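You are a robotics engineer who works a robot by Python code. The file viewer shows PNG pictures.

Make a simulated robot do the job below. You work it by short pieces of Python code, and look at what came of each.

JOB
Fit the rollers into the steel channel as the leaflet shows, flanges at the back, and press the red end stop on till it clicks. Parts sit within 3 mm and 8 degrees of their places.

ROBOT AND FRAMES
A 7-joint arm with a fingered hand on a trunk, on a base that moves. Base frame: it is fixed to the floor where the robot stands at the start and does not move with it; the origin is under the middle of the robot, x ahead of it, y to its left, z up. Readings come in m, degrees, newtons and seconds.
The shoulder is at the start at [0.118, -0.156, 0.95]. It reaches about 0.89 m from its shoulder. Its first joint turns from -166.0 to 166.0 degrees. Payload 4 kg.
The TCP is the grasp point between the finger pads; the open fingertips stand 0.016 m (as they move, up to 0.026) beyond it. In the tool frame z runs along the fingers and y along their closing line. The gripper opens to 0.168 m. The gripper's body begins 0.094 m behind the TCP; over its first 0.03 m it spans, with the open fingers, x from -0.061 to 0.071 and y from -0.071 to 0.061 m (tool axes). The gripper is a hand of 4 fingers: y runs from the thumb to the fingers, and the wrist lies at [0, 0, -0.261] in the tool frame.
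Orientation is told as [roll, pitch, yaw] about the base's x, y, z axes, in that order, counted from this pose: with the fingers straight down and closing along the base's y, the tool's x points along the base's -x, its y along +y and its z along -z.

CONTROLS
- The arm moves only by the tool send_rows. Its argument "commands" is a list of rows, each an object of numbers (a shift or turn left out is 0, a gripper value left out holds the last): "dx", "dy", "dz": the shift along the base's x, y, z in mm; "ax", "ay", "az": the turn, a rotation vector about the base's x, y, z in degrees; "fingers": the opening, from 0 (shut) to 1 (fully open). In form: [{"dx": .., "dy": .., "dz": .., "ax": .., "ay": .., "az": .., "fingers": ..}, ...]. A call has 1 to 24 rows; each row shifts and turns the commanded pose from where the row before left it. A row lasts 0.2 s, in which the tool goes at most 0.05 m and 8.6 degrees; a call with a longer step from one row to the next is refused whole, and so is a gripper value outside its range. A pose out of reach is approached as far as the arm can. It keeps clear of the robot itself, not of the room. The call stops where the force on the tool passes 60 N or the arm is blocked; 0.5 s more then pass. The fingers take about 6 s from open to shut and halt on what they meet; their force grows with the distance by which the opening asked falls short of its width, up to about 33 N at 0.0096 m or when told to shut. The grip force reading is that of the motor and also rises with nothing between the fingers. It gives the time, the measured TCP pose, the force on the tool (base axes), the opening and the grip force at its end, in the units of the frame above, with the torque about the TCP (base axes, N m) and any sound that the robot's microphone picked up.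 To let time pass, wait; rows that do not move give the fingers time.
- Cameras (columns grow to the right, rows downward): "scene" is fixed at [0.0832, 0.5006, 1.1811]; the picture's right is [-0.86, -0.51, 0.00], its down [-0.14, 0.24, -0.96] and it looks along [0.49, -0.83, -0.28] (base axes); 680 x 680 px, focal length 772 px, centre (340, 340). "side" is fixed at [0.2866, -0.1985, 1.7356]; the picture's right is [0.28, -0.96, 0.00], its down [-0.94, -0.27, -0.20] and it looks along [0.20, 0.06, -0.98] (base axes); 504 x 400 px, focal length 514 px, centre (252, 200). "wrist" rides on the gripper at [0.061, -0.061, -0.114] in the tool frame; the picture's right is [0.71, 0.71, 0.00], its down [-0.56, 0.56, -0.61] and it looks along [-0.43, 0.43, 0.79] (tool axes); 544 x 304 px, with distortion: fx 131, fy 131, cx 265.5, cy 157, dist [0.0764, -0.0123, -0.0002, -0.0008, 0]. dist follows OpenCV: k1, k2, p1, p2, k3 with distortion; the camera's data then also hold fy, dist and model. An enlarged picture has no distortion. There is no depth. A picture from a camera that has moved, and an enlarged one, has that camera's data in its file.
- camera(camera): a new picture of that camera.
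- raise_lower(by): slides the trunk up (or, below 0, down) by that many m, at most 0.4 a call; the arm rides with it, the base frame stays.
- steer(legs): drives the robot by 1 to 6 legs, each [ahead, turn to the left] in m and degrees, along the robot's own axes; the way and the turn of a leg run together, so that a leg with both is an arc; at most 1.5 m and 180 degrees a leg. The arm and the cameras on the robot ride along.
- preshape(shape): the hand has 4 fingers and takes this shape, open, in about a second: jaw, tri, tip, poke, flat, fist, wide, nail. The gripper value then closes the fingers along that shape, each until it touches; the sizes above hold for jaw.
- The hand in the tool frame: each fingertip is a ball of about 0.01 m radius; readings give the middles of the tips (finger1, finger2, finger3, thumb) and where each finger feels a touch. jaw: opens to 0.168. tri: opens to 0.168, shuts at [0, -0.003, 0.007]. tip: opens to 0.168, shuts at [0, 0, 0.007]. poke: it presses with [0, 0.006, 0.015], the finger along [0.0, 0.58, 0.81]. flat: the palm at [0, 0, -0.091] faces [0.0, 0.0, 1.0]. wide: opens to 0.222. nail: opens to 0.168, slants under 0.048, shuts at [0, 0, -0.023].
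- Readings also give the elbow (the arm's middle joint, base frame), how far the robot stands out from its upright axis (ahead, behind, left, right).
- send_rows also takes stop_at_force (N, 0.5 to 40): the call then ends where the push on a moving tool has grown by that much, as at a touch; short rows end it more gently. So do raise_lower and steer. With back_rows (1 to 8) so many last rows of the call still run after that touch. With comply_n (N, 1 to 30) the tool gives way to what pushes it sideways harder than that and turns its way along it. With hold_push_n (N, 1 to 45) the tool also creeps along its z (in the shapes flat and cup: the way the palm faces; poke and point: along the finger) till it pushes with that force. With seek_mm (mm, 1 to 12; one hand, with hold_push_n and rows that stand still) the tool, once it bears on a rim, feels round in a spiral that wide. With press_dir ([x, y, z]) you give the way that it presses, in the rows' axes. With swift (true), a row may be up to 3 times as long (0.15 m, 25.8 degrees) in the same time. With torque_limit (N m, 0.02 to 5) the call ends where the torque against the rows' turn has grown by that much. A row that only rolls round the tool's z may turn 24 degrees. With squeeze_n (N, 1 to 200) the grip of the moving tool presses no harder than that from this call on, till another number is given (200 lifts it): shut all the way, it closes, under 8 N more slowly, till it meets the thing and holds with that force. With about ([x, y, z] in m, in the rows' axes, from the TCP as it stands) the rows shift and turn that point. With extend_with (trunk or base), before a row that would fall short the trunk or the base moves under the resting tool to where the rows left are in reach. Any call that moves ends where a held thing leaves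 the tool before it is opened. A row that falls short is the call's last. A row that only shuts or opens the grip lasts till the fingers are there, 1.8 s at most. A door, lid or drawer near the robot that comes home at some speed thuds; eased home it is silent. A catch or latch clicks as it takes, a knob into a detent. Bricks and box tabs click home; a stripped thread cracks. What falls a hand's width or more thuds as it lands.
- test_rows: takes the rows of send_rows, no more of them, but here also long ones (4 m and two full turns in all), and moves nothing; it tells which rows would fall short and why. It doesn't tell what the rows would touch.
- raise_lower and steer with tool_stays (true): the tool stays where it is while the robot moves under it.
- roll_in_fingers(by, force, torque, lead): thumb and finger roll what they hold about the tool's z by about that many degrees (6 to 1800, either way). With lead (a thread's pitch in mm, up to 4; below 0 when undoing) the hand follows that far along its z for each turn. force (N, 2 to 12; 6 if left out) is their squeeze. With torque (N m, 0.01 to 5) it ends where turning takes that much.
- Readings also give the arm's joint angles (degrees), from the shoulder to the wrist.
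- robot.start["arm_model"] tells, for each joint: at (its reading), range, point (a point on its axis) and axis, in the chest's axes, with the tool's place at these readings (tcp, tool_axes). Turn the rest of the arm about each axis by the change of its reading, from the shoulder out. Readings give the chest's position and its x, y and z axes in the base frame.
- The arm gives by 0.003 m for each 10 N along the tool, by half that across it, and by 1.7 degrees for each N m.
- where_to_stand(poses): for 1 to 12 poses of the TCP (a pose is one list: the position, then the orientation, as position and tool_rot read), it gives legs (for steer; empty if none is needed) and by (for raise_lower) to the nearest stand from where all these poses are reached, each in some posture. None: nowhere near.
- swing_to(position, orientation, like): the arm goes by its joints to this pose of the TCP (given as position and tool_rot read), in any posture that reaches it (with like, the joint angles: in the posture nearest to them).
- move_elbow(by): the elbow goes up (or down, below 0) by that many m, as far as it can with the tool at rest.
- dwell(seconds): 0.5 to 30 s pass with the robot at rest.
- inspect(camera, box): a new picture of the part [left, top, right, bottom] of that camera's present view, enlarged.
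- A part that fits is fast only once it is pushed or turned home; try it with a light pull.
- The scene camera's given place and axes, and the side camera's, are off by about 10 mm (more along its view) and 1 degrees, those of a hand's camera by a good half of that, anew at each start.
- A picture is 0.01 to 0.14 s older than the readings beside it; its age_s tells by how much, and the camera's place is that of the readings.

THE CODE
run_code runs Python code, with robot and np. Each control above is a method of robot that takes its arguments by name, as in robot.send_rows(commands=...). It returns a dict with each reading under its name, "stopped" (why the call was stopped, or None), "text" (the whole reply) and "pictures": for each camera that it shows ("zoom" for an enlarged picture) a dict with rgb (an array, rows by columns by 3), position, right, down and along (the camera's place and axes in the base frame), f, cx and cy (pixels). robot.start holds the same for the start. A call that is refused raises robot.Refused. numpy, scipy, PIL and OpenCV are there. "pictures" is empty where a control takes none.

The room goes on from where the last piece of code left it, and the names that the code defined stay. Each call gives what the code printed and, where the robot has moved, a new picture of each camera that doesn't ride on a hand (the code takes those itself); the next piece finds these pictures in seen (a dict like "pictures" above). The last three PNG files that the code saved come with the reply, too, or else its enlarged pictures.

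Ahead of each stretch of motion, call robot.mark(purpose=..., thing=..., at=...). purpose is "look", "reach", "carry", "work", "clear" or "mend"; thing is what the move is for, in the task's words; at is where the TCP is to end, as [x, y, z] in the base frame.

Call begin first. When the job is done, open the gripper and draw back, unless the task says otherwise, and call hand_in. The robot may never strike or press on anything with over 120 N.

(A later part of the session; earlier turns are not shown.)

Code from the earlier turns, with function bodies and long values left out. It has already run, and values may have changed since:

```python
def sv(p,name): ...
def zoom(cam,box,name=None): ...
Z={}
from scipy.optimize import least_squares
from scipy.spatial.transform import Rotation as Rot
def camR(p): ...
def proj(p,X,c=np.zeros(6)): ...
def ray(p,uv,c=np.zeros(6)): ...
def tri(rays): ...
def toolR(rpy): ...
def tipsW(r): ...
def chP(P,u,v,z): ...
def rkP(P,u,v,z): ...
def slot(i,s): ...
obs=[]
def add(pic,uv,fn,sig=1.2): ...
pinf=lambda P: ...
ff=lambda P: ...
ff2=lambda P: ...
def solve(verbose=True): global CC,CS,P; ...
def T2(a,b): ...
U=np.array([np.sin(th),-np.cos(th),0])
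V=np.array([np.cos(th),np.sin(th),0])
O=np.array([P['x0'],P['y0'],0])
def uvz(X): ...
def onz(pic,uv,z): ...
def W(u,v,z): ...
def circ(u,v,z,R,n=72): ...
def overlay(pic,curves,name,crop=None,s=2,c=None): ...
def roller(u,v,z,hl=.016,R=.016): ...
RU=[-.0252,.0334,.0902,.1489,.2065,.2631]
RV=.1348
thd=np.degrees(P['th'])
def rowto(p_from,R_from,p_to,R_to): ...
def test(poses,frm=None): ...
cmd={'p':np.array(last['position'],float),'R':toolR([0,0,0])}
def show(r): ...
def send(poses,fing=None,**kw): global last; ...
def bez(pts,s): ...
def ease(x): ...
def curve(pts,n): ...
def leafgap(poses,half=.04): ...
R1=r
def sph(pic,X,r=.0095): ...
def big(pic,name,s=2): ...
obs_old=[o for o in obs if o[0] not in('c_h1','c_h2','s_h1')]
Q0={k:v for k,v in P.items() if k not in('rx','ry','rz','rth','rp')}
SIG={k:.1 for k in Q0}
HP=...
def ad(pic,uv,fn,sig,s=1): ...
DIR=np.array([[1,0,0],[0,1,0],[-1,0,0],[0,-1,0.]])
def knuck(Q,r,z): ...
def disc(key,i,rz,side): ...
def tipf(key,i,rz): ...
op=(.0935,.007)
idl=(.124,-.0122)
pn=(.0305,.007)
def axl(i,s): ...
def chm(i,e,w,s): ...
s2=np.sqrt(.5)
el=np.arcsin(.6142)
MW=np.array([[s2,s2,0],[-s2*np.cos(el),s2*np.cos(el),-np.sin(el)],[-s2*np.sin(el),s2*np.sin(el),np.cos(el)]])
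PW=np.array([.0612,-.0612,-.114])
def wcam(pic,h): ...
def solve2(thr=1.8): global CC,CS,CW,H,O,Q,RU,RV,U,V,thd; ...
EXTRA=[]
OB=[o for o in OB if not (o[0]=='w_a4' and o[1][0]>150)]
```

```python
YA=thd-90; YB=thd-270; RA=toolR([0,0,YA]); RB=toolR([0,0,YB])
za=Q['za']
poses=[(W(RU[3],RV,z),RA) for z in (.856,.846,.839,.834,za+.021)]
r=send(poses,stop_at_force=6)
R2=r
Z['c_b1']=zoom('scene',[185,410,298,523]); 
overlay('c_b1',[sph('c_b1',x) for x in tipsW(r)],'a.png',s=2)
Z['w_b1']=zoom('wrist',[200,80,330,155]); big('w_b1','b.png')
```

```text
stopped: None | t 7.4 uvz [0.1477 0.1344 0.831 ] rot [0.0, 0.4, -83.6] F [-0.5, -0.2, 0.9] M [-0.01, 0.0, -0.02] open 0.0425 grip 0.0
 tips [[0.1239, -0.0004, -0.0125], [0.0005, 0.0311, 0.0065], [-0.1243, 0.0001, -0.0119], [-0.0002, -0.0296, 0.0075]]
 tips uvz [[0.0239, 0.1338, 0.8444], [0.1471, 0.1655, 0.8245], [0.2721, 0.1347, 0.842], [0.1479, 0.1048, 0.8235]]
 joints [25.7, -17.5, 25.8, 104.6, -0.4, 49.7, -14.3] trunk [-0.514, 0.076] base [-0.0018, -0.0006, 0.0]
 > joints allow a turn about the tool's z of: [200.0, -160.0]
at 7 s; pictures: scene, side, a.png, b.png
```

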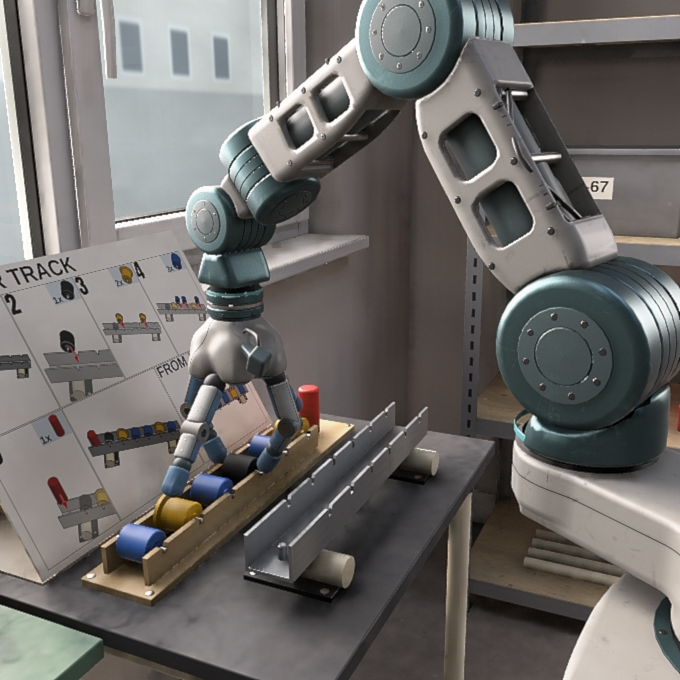

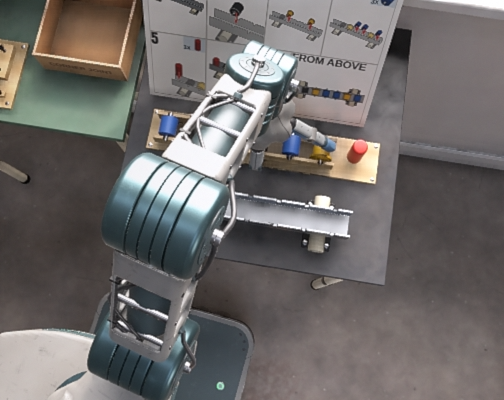

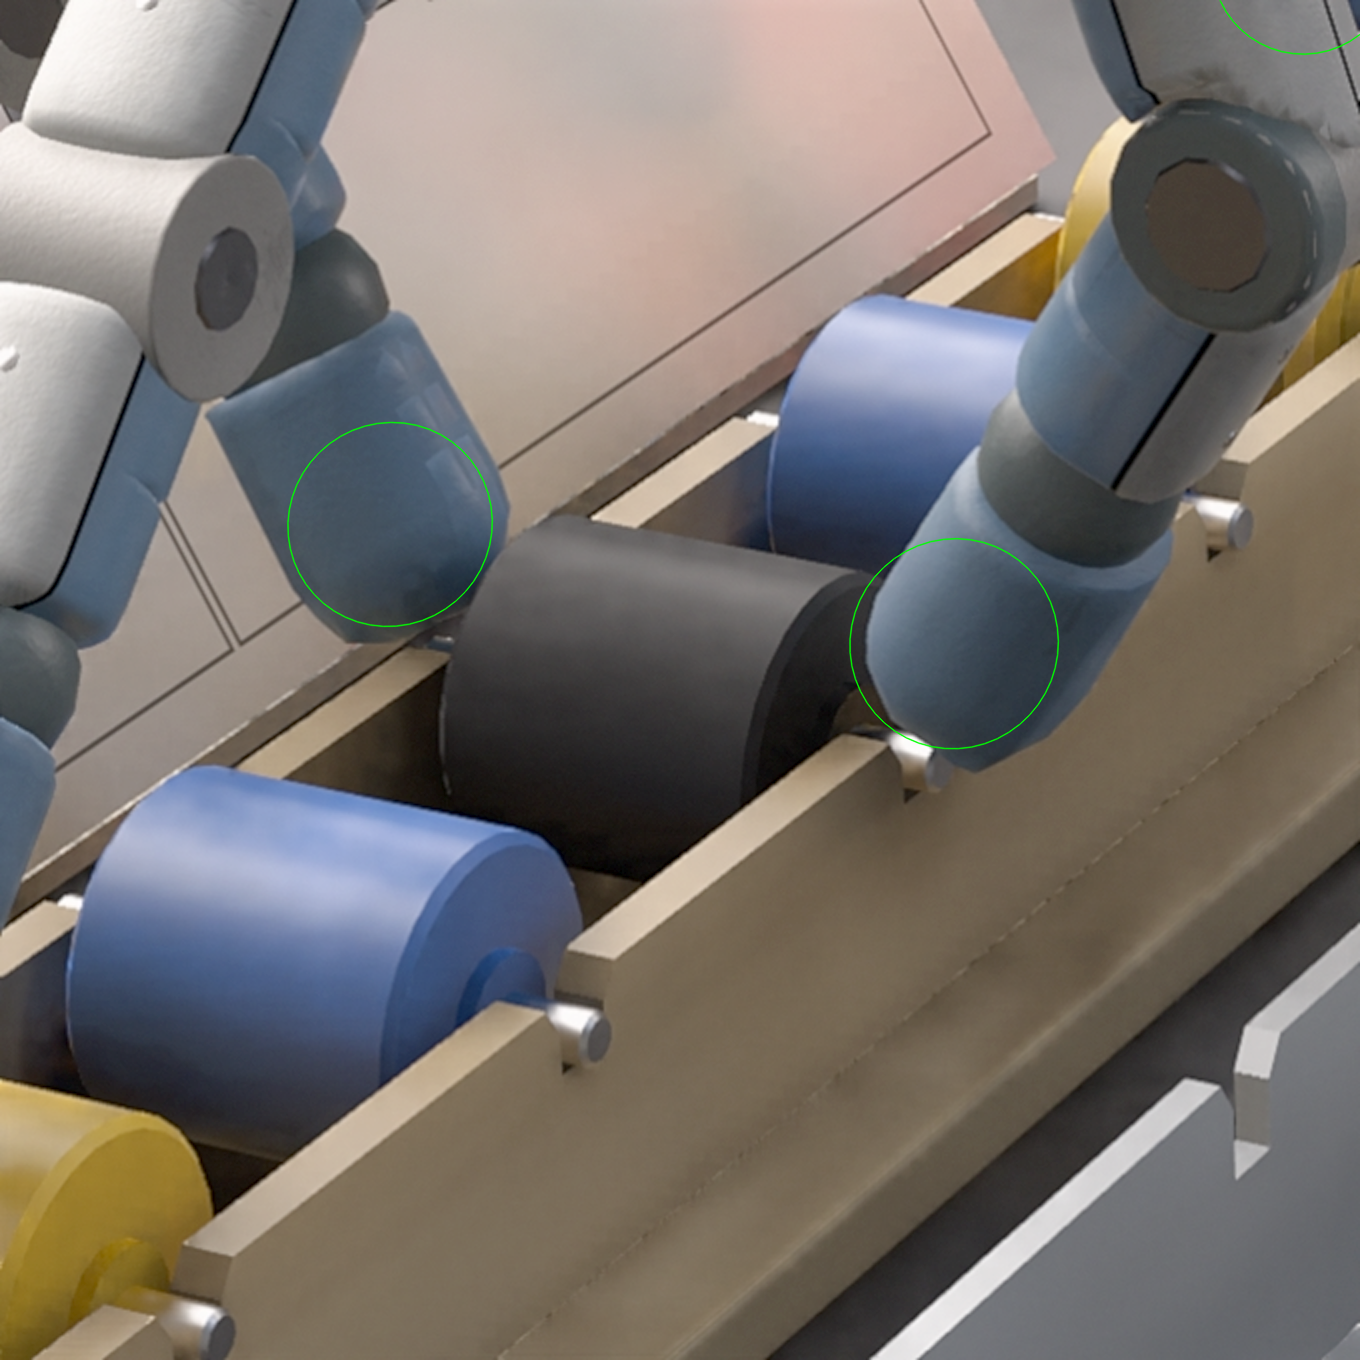

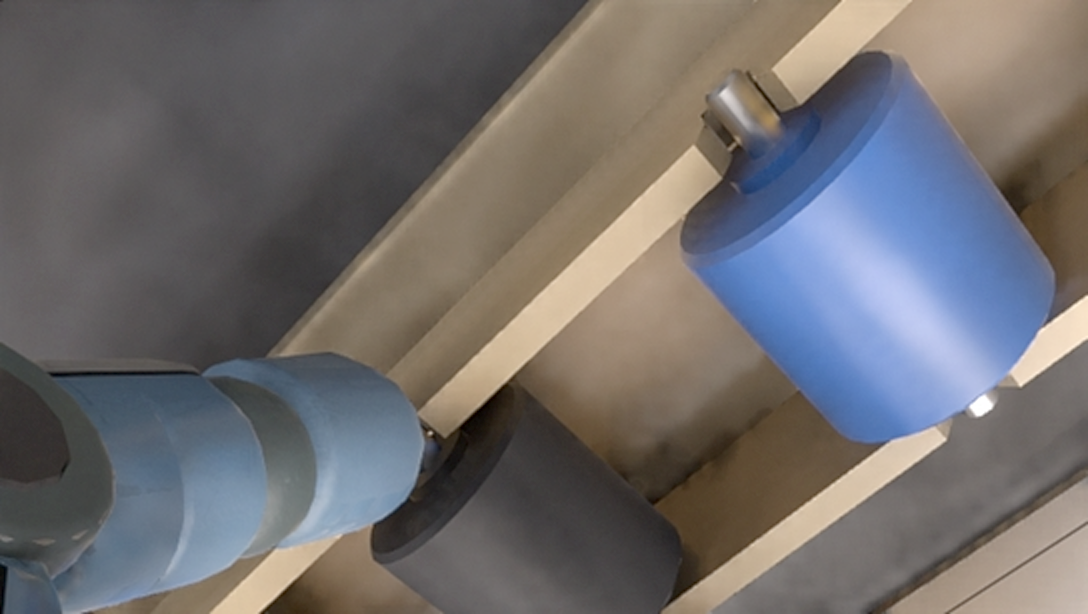

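```python
here=lambda n=1:[(cmd['p'].copy(),cmd['R'].copy())]*n
r=send(here(1),0.0,squeeze_n=8)
Z['c_b2']=zoom('scene',[185,410,298,523]); big('c_b2','a.png',1)
Z['w_b2']=zoom('wrist',[215,105,335,175]); big('w_b2','b.png')
```

```text
stopped: None | t 8.5 uvz [0.1476 0.1344 0.8314] rot [0.1, 0.3, -83.6] F [0.3, -0.7, 0.9] M [0.05, 0.0, 0.05] open 0.0328 grip 7.7
 tips [[0.1167, -0.0002, -0.0066], [0.0002, 0.0256, 0.0069], [-0.1158, 0.0005, -0.0061], [0.0001, -0.0245, 0.0053]]
 tips uvz [[0.031, 0.134, 0.8386], [0.1474, 0.16, 0.8245], [0.2635, 0.1351, 0.8369], [0.1475, 0.1099, 0.8261]]
 joints [25.8, -17.5, 25.7, 104.7, -0.4, 49.6, -14.3] trunk [-0.514, 0.076] base [-0.0018, -0.0006, 0.0]
 > mean force: [0.07, -0.36, 0.59]
 > touch: [-, [-0.0008, 0.0255, 0.0155], -, [-0.0025, -0.0243, 0.015]]
 > joints allow a turn about the tool's z of: [200.0, -160.0]
at 9 s; pictures: scene, side, a.png, b.png
```

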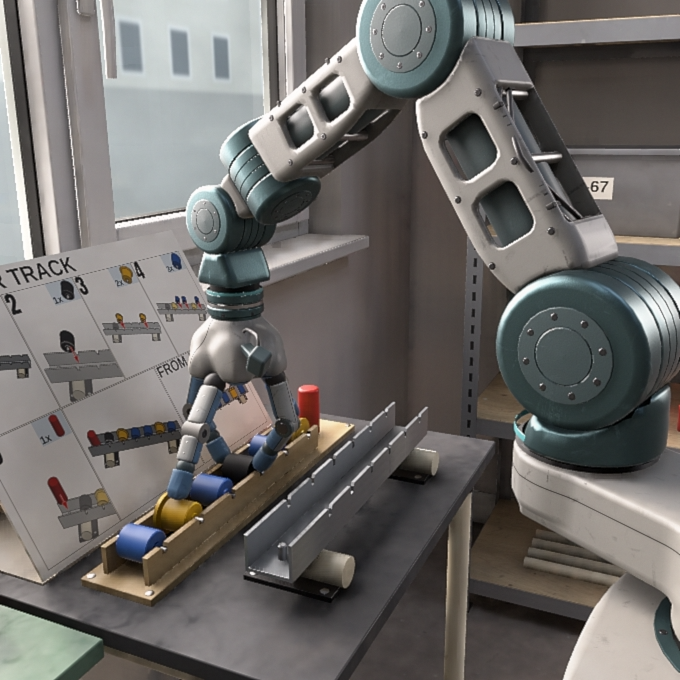

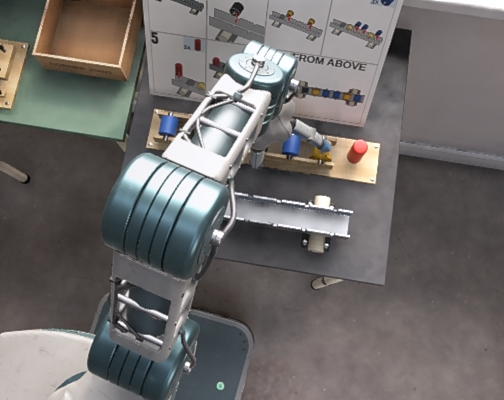

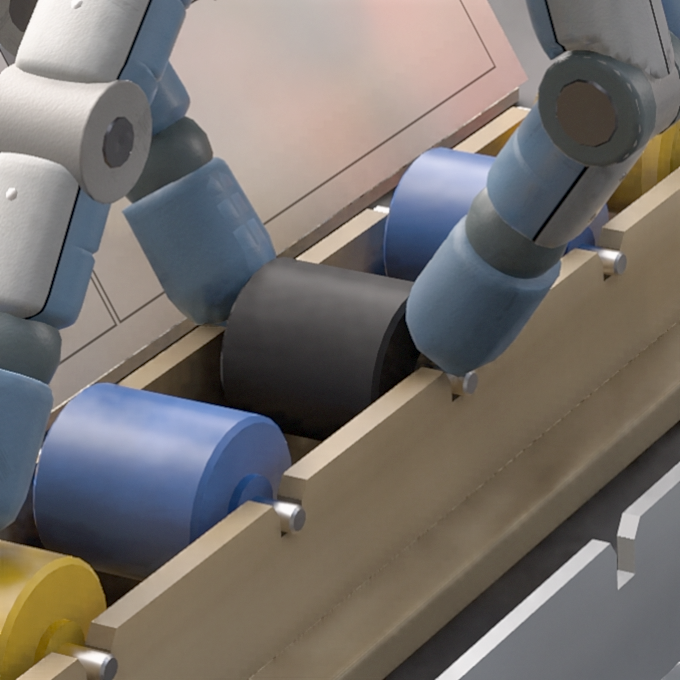

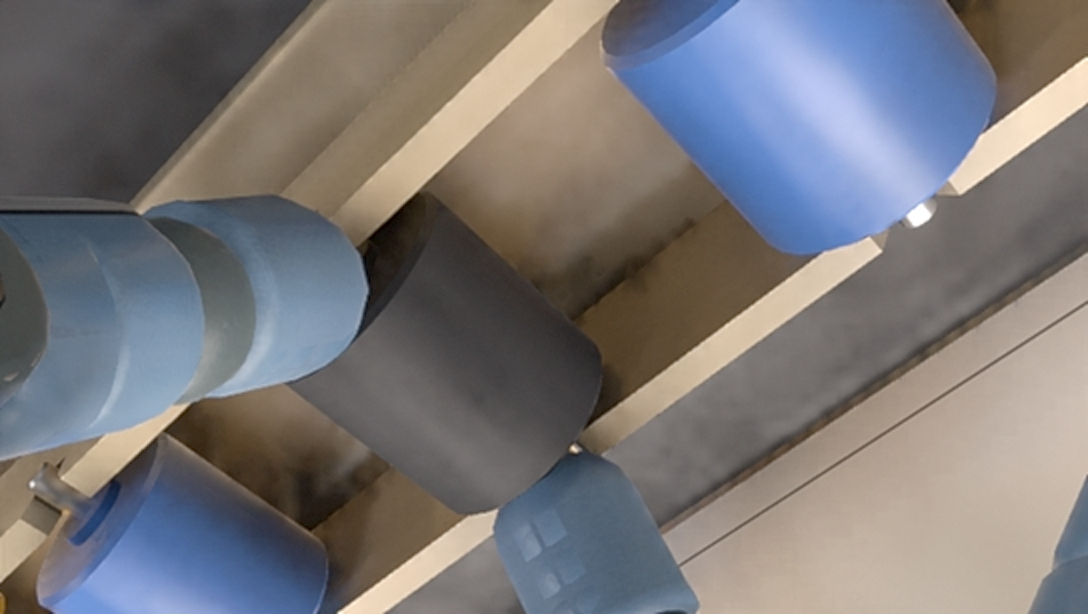

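```python
SL=lambda i:Q['s1']+(i-1)*Q['pitch']
robot.mark(purpose='carry',thing='black roller',at=list(W(SL(1),0,.862)))
p0=cmd['p'].copy()
r=send([(p0+[0,0,d],RA) for d in(.003,.008,.016,.028,.04)])
Z['c_b3']=zoom('scene',[185,380,298,493]); big('c_b3','a.png',1)
Z['w_b3']=zoom('wrist',[215,105,335,175]); big('w_b3','b.png')
```

```text
stopped: None | t 10.0 uvz [0.1475 0.1347 0.8723] rot [0.0, 0.2, -83.6] F [-0.6, 0.4, -0.6] M [0.01, -0.03, 0.03] open 0.0328 grip 7.6
 tips [[0.0981, 0.0002, 0.0047], [0.0001, 0.025, 0.0061], [-0.0981, -0.0001, 0.0043], [0.0004, -0.0228, 0.0068]]
 tips uvz [[0.0494, 0.1347, 0.8679], [0.1473, 0.1597, 0.8662], [0.2456, 0.1348, 0.8677], [0.1471, 0.1119, 0.8655]]
 joints [25.3, -17.2, 21.3, 102.3, -0.2, 56.4, -14.4] trunk [-0.514, 0.076] base [-0.0018, -0.0006, 0.0]
 > touch: [-, [-0.0001, 0.0173, 0.0055], -, [0.001, -0.0154, 0.0059]]
 > joints allow a turn about the tool's z of: [200.0, -160.0]
at 10 s; pictures: scene, side, a.png, b.png
```

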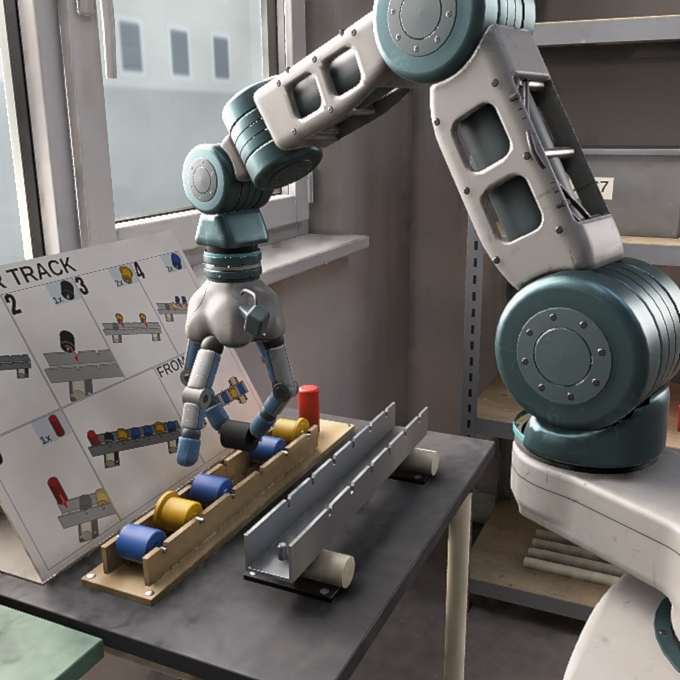

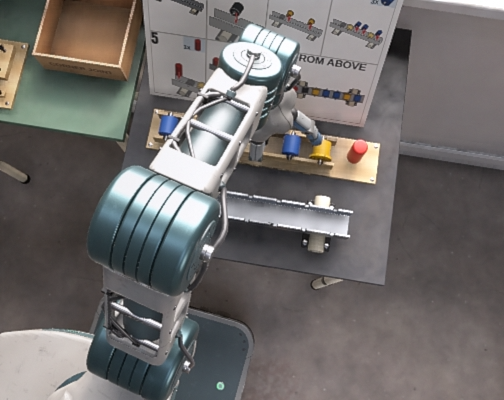

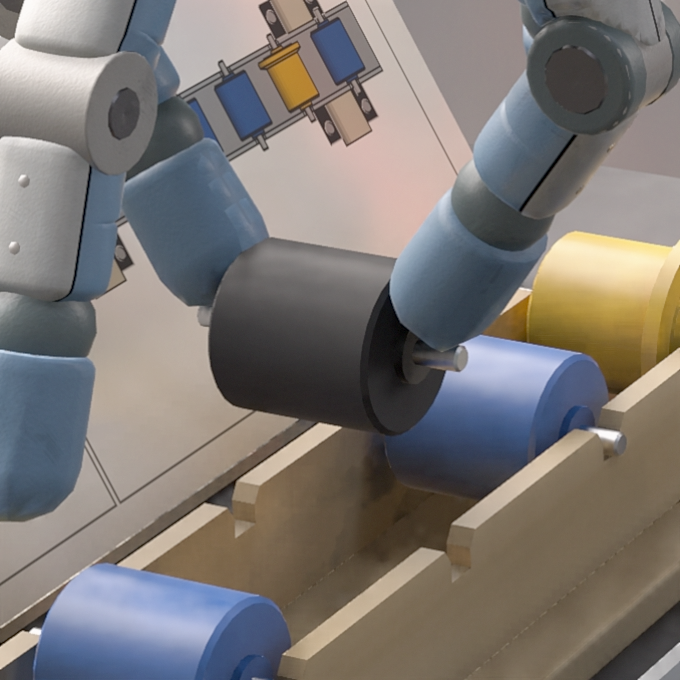

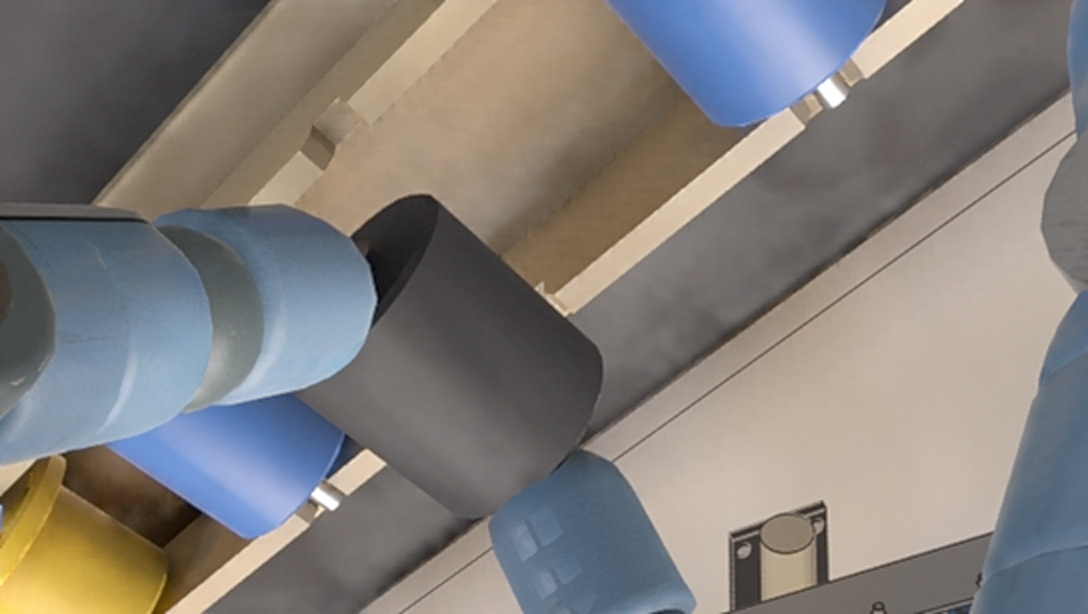

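```python
import time
time.sleep(1)
r=robot.camera(camera='scene'); print(r['text']); print({k:v for k,v in r.items() if k not in('pictures','text')}); sv(r['pictures']['scene'],'a.png')
print(robot.test_rows(commands=[{'dz':0}])['text'])
```

```text
taken
{'stopped': None, 'taken': ''}
every row is in reach
fingertips at the last pose, as now bent (base frame): [[0.582, -0.028, 0.866], [0.618, -0.123, 0.865], [0.604, -0.223, 0.866], [0.57, -0.128, 0.865]]
at 10 s; pictures: scene, side, a.png
```

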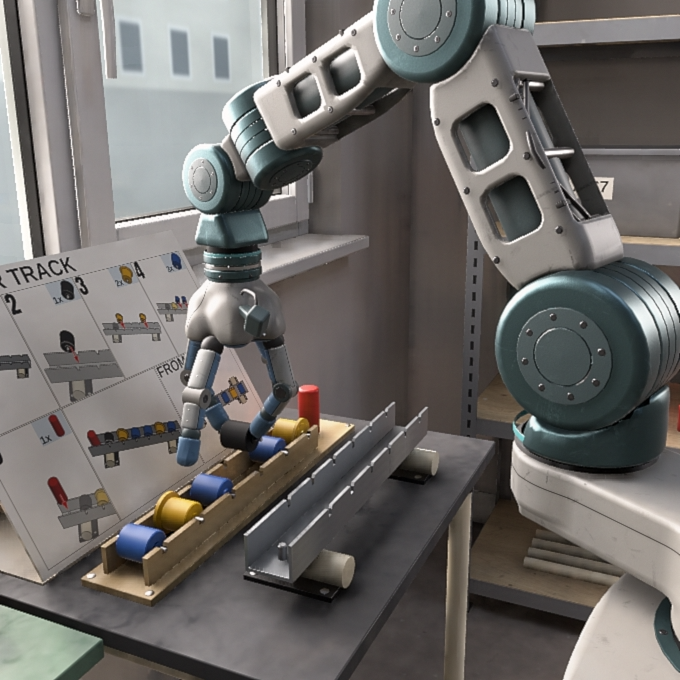

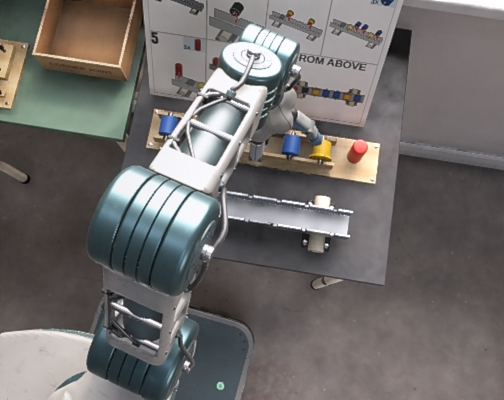

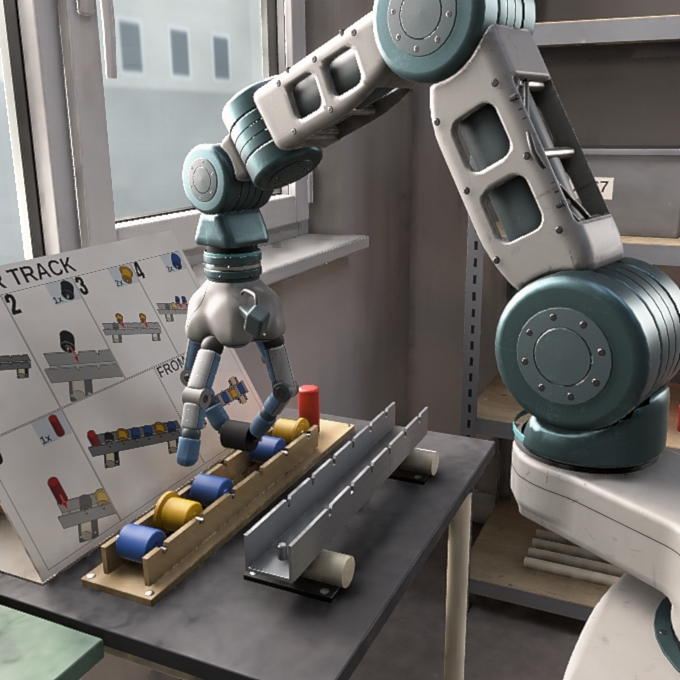

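```python
zt=Q['zt']
p0=cmd['p'].copy(); goal=W(SL(1),-.0008,zt+.021+.010)
ps=curve([p0,p0+[0,0,.045],(p0+goal)/2+[0,0,.045],goal+[0,0,.05],goal+[0,0,.04],goal],13)
print(np.array([uvz(p) for p in ps]))
r=send([(p,RA) for p in ps])
R3=r
def slots(i):
    cs=[]
    for s in(-1,1):
        for w in('wi','wo'):
            cs.append(np.array([W(SL(i)+du,s*Q[w],Q['zt']+dz) for du,dz in[(-.012,0),(-.005,0),(-.003,-.003),(-.003,-.0085),(.003,-.0085),(.003,-.003),(.005,0),(.012,0)]]))
    return cs
Z['c_c1']=zoom('scene',[255,425,368,538]); big('c_c1','a.png')
Z['w_c1']=zoom('wrist',[200,70,390,180]); big('w_c1','b.png')
```

```text
[[ 0.1491  0.1348  0.8749]
 [ 0.1472  0.1322  0.8843]
 [ 0.141   0.1238  0.8954]
 [ 0.1308  0.1099  0.9043]
 [ 0.1181  0.0926  0.9107]
 [ 0.1041  0.0734  0.9151]
 [ 0.0895  0.0536  0.9175]
 [ 0.0753  0.0341  0.9179]
 [ 0.0622  0.0162  0.915 ]
 [ 0.0525  0.0031  0.9052]
 [ 0.0499 -0.0005  0.8907]
 [ 0.0497 -0.0008  0.8806]
 [ 0.0497 -0.0008  0.877 ]]
stopped: None | t 12.9 uvz [ 0.049  -0.0021  0.8759] rot [0.0, 0.2, -83.6] F [0.3, 0.0, -0.9] M [0.01, 0.01, 0.01] open 0.0328 grip 7.8
 tips [[0.0981, 0.0002, 0.0047], [0.0001, 0.025, 0.0061], [-0.0981, -0.0001, 0.0043], [0.0004, -0.0228, 0.0068]]
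 tips uvz [[-0.0492, -0.0021, 0.8715], [0.0488, 0.0229, 0.8698], [0.147, -0.002, 0.8713], [0.0486, -0.0249, 0.8691]]
 joints [23.2, -28.7, -9.3, 139.4, -0.2, 49.9, -0.9] trunk [-0.514, 0.076] base [-0.0018, -0.0006, 0.0]
 > touch: [-, [-0.0005, 0.018, 0.006], -, [0.0, -0.0163, 0.005]]
 > joints allow a turn about the tool's z of: [200.0, -180.0]
at 13 s; pictures: scene, side, a.png, b.png
```

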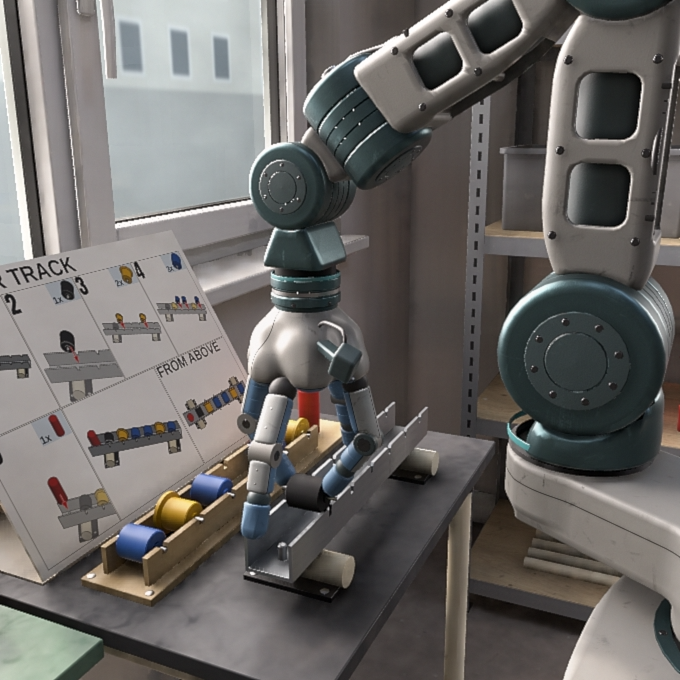

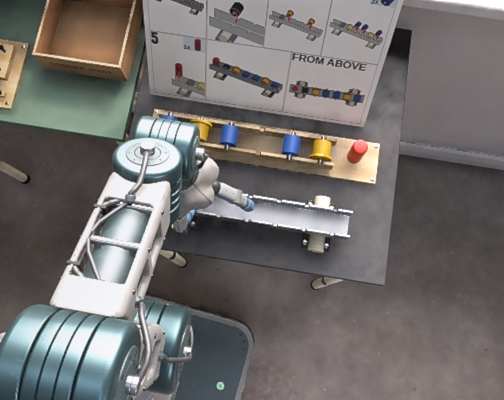

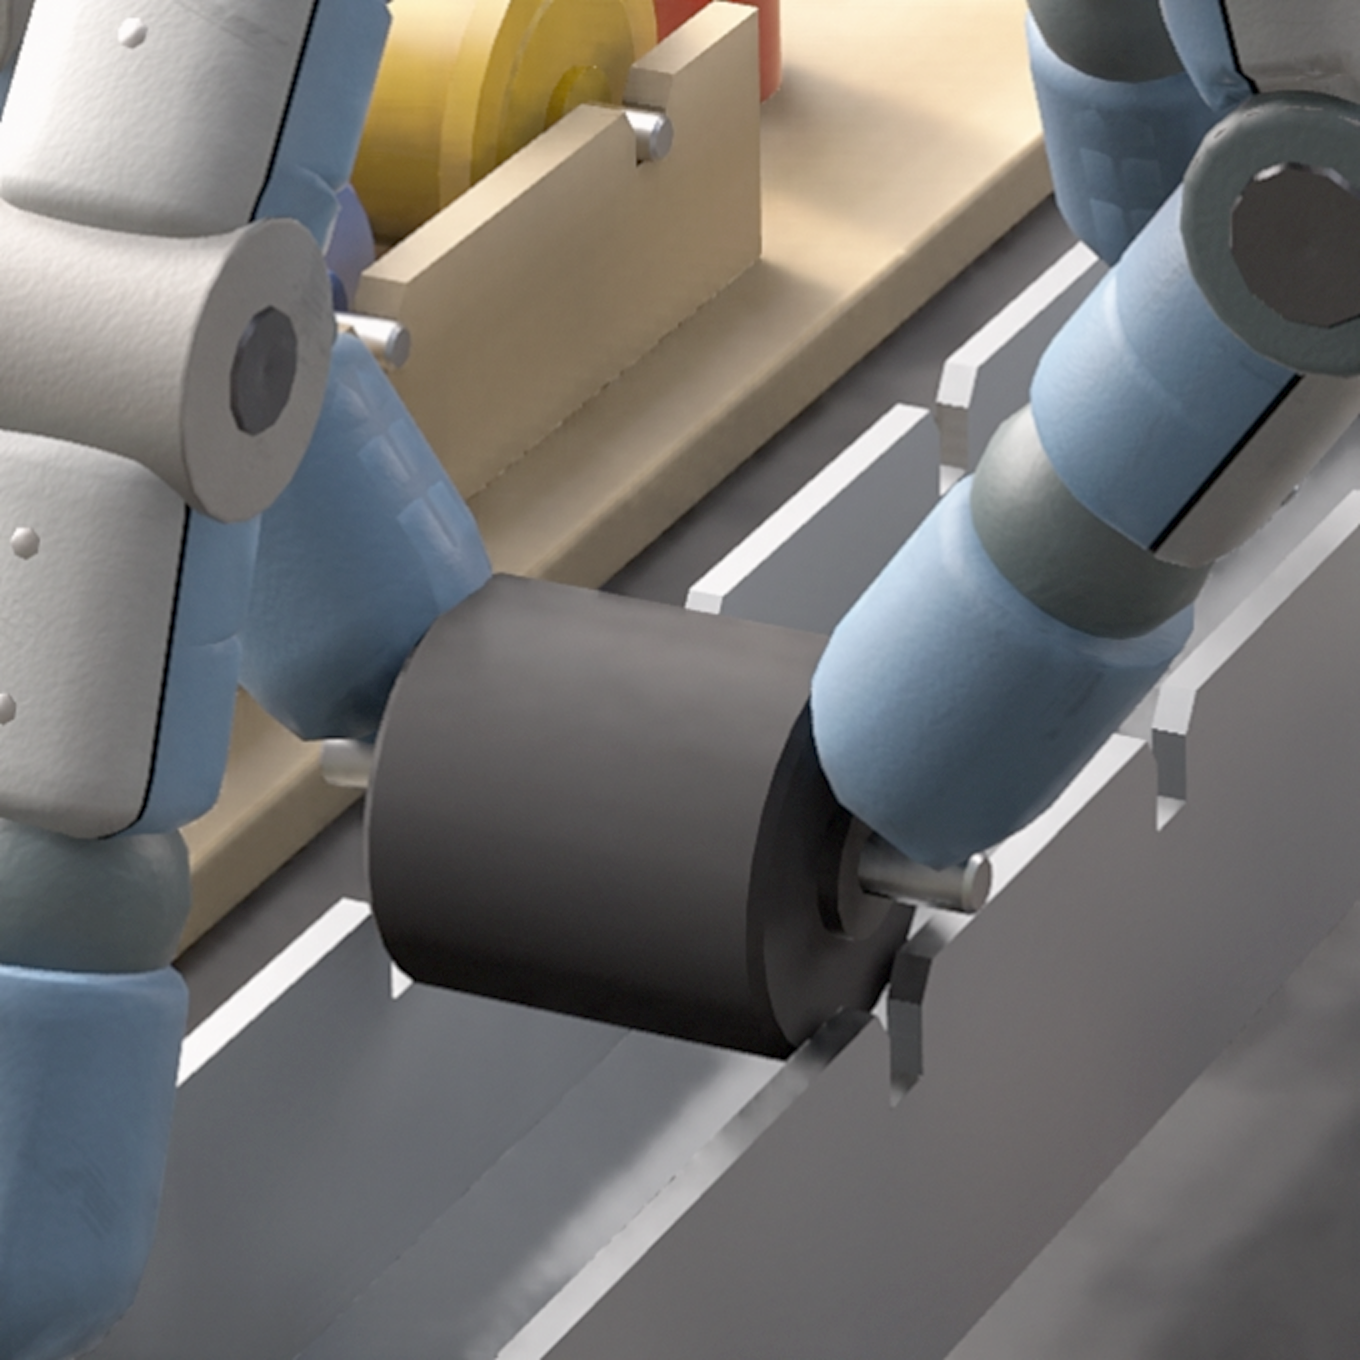

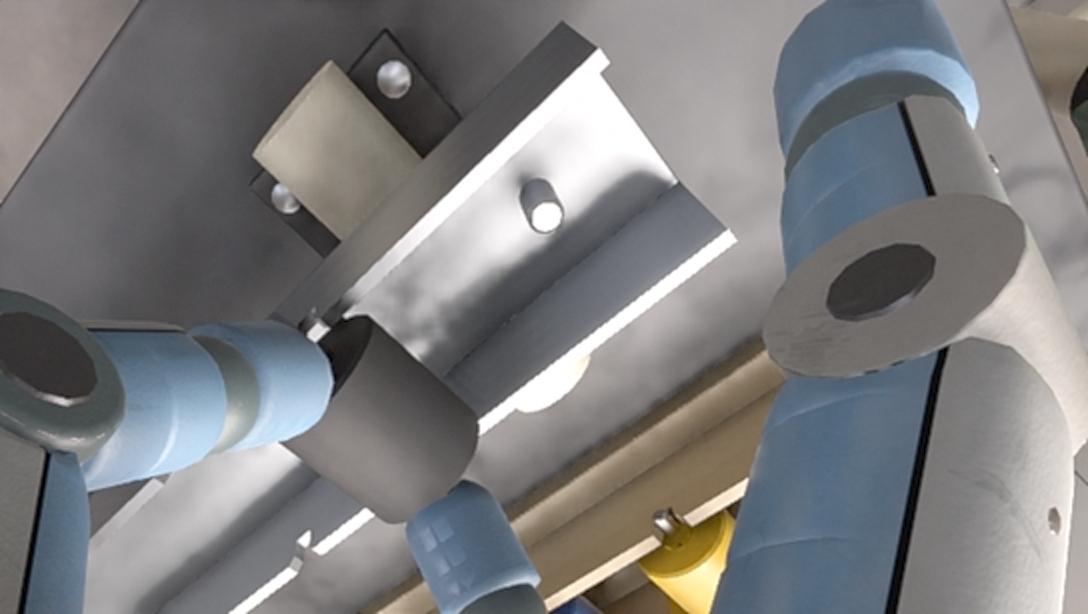

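```python
def addpose(k,r): 
    Rr=toolR(r['tool_rot']); HP[k]=((np.array(r['position'])+cmd['p'])/2,Rot.from_rotvec(Rot.from_matrix(Rr@cmd['R'].T).as_rotvec()/2).as_matrix()@cmd['R'])
addpose('c',R3)
ce=lambda e,w,s:(lambda Q,H: chP(Q,Q['L1'] if e else -Q['L0'],s*Q[w],0))
ad('w_c1',(546,216),lambda Q,H:pinf(Q),.8,2);ad('w_c1',(737,239),ce(0,'wo',1),.8,2);ad('w_c1',(727,228),ce(0,'wi',1),.8,2);ad('w_c1',(610,62),ce(0,'wi',-1),.8,2);ad('w_c1',(599,47),ce(0,'wo',-1),.8,2)
ad('w_c1',(679,181),lambda Q,H:ff(Q),1,2); ad('w_c1',(394,78),lambda Q,H:np.array([Q['scr1'+c] for c in 'xyz']),1.5,2)
ad('w_c1',(320,555),chm(2,-1,'wo',1),1,2);ad('w_c1',(296,574),chm(2,1,'wo',1),1,2)
ad('w_c1',(42,356),disc('c',3,(.0232,.0065),[1,0,0]),3,2);ad('c_c1',(1305,247),disc('c',3,(.0232,.0065),[1,0,0]),3,2)
ad('w_c1',(880,281),disc('c',0,(.098,.0045),[0,-1,0]),4,2);ad('c_c1',(266,370),disc('c',0,(.098,.0045),[0,-1,0]),3,2)
Q0.update({k:Q[k] for k in Q0 if SIG[k]==.1})
solve2(); print(uvz(H['c'][0]),uvz(cmd['p']))
def wov(pic,h,curves,name,s=2):
    Z['w_tmp']=wcam(pic,h); overlay('w_tmp',curves,name,s=s,c=CW)
def roller(u,v,z,hl=.016,R=.016,fl=0):
    cs=[circ(u,v+s*dv,z,r) for s in(-1,1) for dv,r in[(hl,R-.0015),(hl-.0015,R),(.0275,.0025),(.018,.006)]]
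    if fl: cs+=[circ(u,v+fl*dv,z,.021) for dv in(.012,.016)]
    return cs
X=uvz(H['c'][0]+H['c'][1]@[0,.0008,.0208]); print(X,SL(1))
overlay('c_c1',roller(*X)+slots(1),'a.png',[130,260,530,570],2); wov('w_c1',H['c'],roller(*X)+slots(1),'b.png')
```

```text
cost 52.107865807831175 382 102
[-0.002  -0.006   0.0139 -0.0044 -0.0006 -0.0127] [-0.0018 -0.0068  0.0033 -0.0014  0.0114 -0.0034] [ 0.0041 -0.0023 -0.0005  0.0049 -0.0002  0.0054]
[[ 0.0001  0.0005 -0.     -0.0003  0.0005  0.    ]
 [-0.0002  0.0002  0.      0.0011  0.001  -0.0002]
 [ 0.0001 -0.0007 -0.      0.0004 -0.0016  0.0004]]
x0 0.4435 +- 0.0005; y0 0.0081 +- 0.0005; zt 0.8457 +- 0.0007; th 0.1082 +- 0.0019; L0 0.0248 +- 0.0002; L1 0.3293 +- 0.0006; wo 0.023 +- 0.0001; wi 0.02 +- 0.0001; s1 0.0498 +- 0.0003; pitch 0.05 +- 0.0001; dep 0.0085 +- 0.0007; hp 0.0169 +- 0.0002; hf 0.0311 +- 0.0002; al 0.0274 +- 0.0001; rflx 0.5465 +- 0.0008; rfly 0.0693 +- 0.0008; rflz 0.8144 +- 0.0009; rfrx 0.5831 +- 0.0008; rfry -0.2677 +- 0.0009; rfrz 0.8144 +- 0.0009; redx 0.6189 +- 0.0009; redy -0.3023 +- 0.001; redz 0.8486 +- 0.001; cw 0.005 +- 0.0001; rv 0.1351 +- 0.0003; za 0.81 +- 0.0008; rb 0.0403 +- 0.0022; zb -0.1029 +- 0.0033; l1 0.0647 +- 0.0037; l2 0.0586 +- 0.0005; kw 0.0105 +- 0.0003; kwt 0.0112 +- 0.0003; tipoff 0.001 +- 0.0005; ru0 -0.0252 +- 0.0004; ru1 0.0338 +- 0.0003; ru2 0.0903 +- 0.0003; ru3 0.1494 +- 0.0004; ru4 0.2073 +- 0.0005; ru5 0.2641 +- 0.0006; 
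c_a1 [276.5 330. ] [ 7.7407 -1.1004]
c_a1 [476.5 369. ] [-1.6848 -5.5387]
w_c1 [440.  140.5] [10.2373 -3.3135]
[ 0.0512 -0.0018  0.8764] [ 0.0509 -0.0011  0.877 ]
[ 0.0511 -0.0009  0.8556] 0.04977666159252557
at 13 s; pictures: a.png, b.png
```

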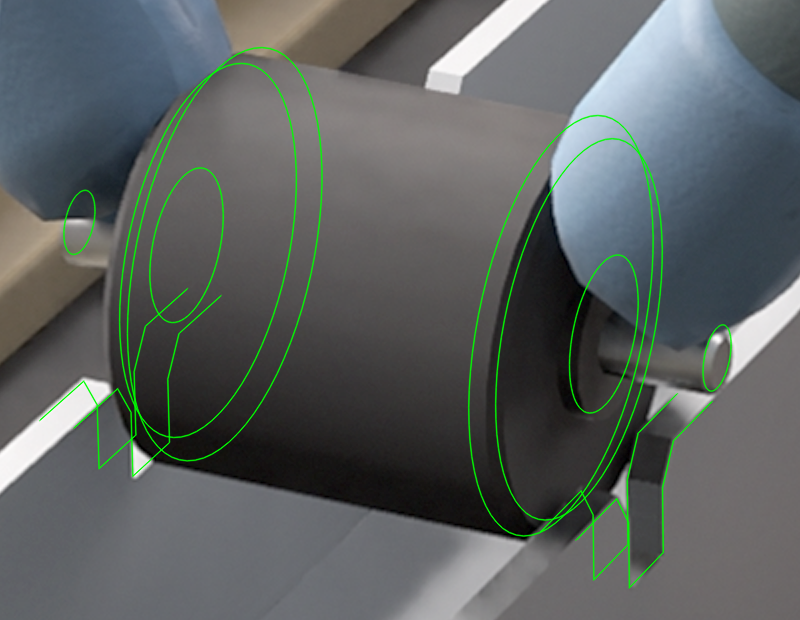

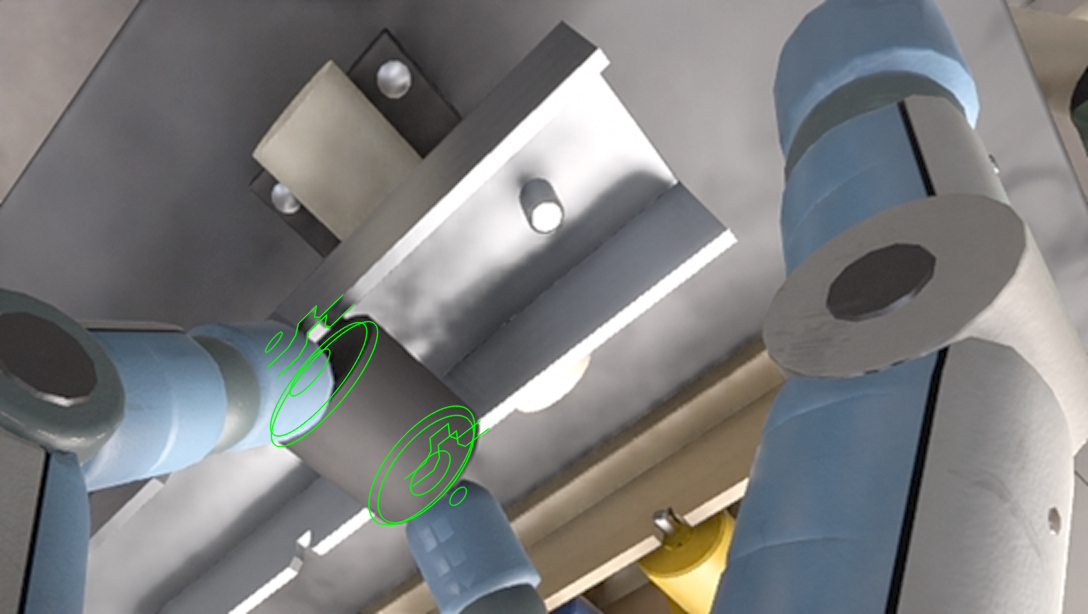

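```python
YA=thd-90; YB=thd-270; RA=toolR([0,0,YA]); RB=toolR([0,0,YB]); zt=Q['zt']; za=Q['za']
r=send([(W(SL(1),-.0002,z),RA) for z in(.874,.870,.866,zt+.0168)],stop_at_force=5)
Z['c_c2']=zoom('scene',[255,435,368,548]); big('c_c2','a.png',1)
```

```text
stopped: None | t 14.2 uvz [0.0496 0.0005 0.8636] rot [0.0, 0.2, -83.6] F [0.3, -1.3, -0.2] M [-0.02, -0.04, -0.01] open 0.0328 grip 8.2
 tips [[0.0981, 0.0002, 0.0047], [0.0001, 0.025, 0.0061], [-0.0981, -0.0001, 0.0043], [0.0004, -0.0228, 0.0068]]
 tips uvz [[-0.0485, 0.0003, 0.8592], [0.0494, 0.0255, 0.8575], [0.1477, 0.0007, 0.859], [0.0492, -0.0223, 0.8568]]
 joints [22.9, -28.5, -7.0, 140.3, -0.1, 46.7, -0.7] trunk [-0.514, 0.076] base [-0.0018, -0.0006, 0.0]
 > touch: [-, [0.0, 0.0179, 0.0065], -, [0.0003, -0.0154, 0.006]]
 > joints allow a turn about the tool's z of: [200.0, -180.0]
at 14 s; pictures: scene, side, a.png
```

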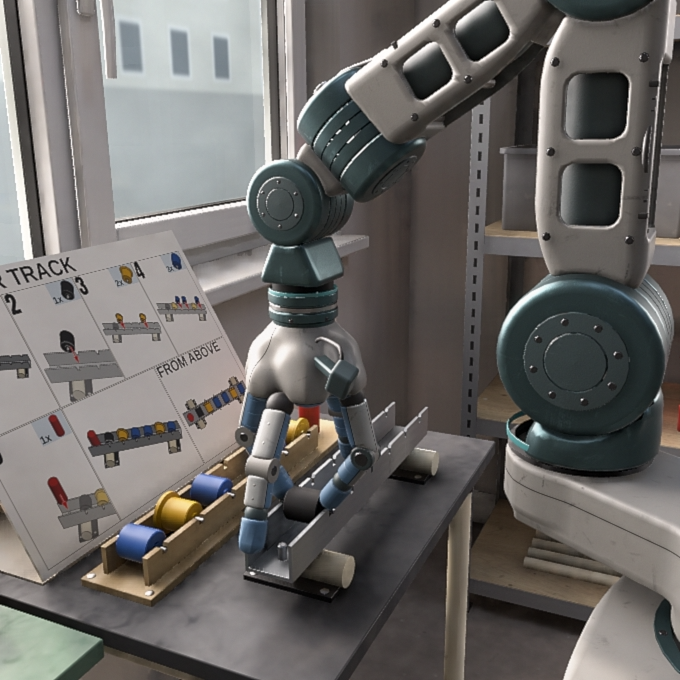

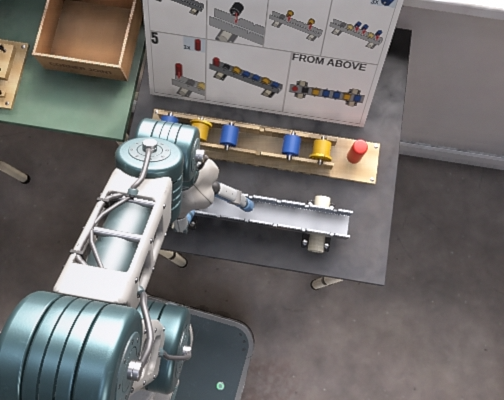

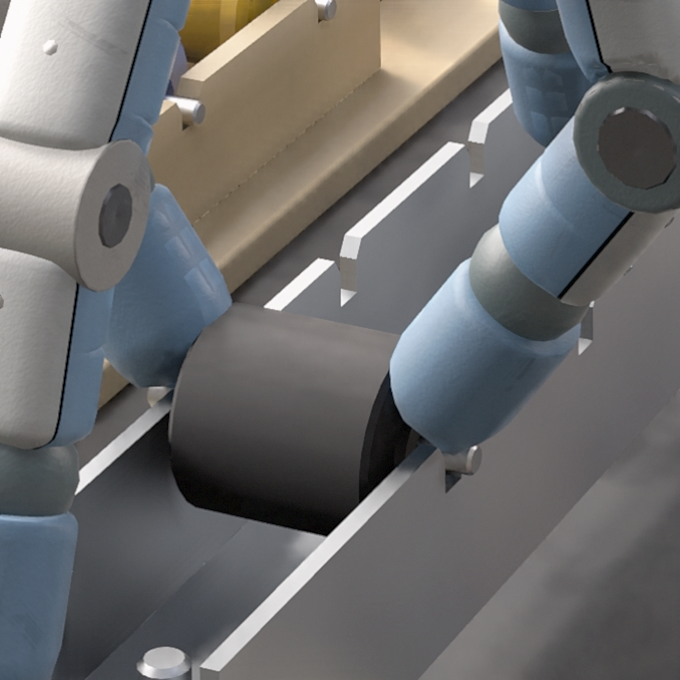

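```python
robot.mark(purpose='clear',thing='black roller',at=list(W(SL(1),0,.89)))
r=send(here(1),0.17)
r=send(here(1),0.25)
Z['c_c3']=zoom('scene',[255,435,368,548]); big('c_c3','a.png',1)
```

```text
stopped: None | t 14.6 uvz [0.0497 0.0005 0.8634] rot [0.0, 0.2, -83.6] F [-0.2, -1.0, -0.5] M [-0.01, 0.03, 0.01] open 0.0329 grip 8.4
 tips [[0.0981, 0.0002, 0.0047], [0.0001, 0.025, 0.0061], [-0.0981, -0.0001, 0.0043], [0.0004, -0.0228, 0.0068]]
 tips uvz [[-0.0484, 0.0004, 0.859], [0.0495, 0.0255, 0.8573], [0.1478, 0.0008, 0.8588], [0.0493, -0.0223, 0.8566]]
 joints [22.9, -28.5, -7.0, 140.3, -0.1, 46.7, -0.7] trunk [-0.514, 0.076] base [-0.0018, -0.0006, 0.0]
 > mean force: [0.18, -0.49, -0.57]
 > touch: [-, [-0.0002, 0.018, 0.0062], -, [-0.0004, -0.0161, 0.0064]]
 > joints allow a turn about the tool's z of: [200.0, -180.0]
stopped: None | t 15.9 uvz [0.0495 0.0005 0.8635] rot [0.0, 0.2, -83.6] F [0.5, -0.1, -0.7] M [0.02, 0.0, -0.03] open 0.0425 grip 0.1
 tips [[0.1209, 0.0003, -0.0093], [0.0007, 0.0295, 0.0067], [-0.1208, -0.0005, -0.0102], [-0.0007, -0.0295, 0.006]]
 tips uvz [[-0.0714, 0.0003, 0.8732], [0.0487, 0.03, 0.8568], [0.1703, 0.0004, 0.8733], [0.0503, -0.029, 0.8575]]
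 joints [22.9, -28.5, -7.0, 140.3, -0.2, 46.7, -0.7] trunk [-0.514, 0.076] base [-0.0018, -0.0006, 0.0]
 > mean force: [-0.07, -0.12, -0.14]
 > joints allow a turn about the tool's z of: [200.0, -180.0]
at 16 s; pictures: scene, side, a.png
```

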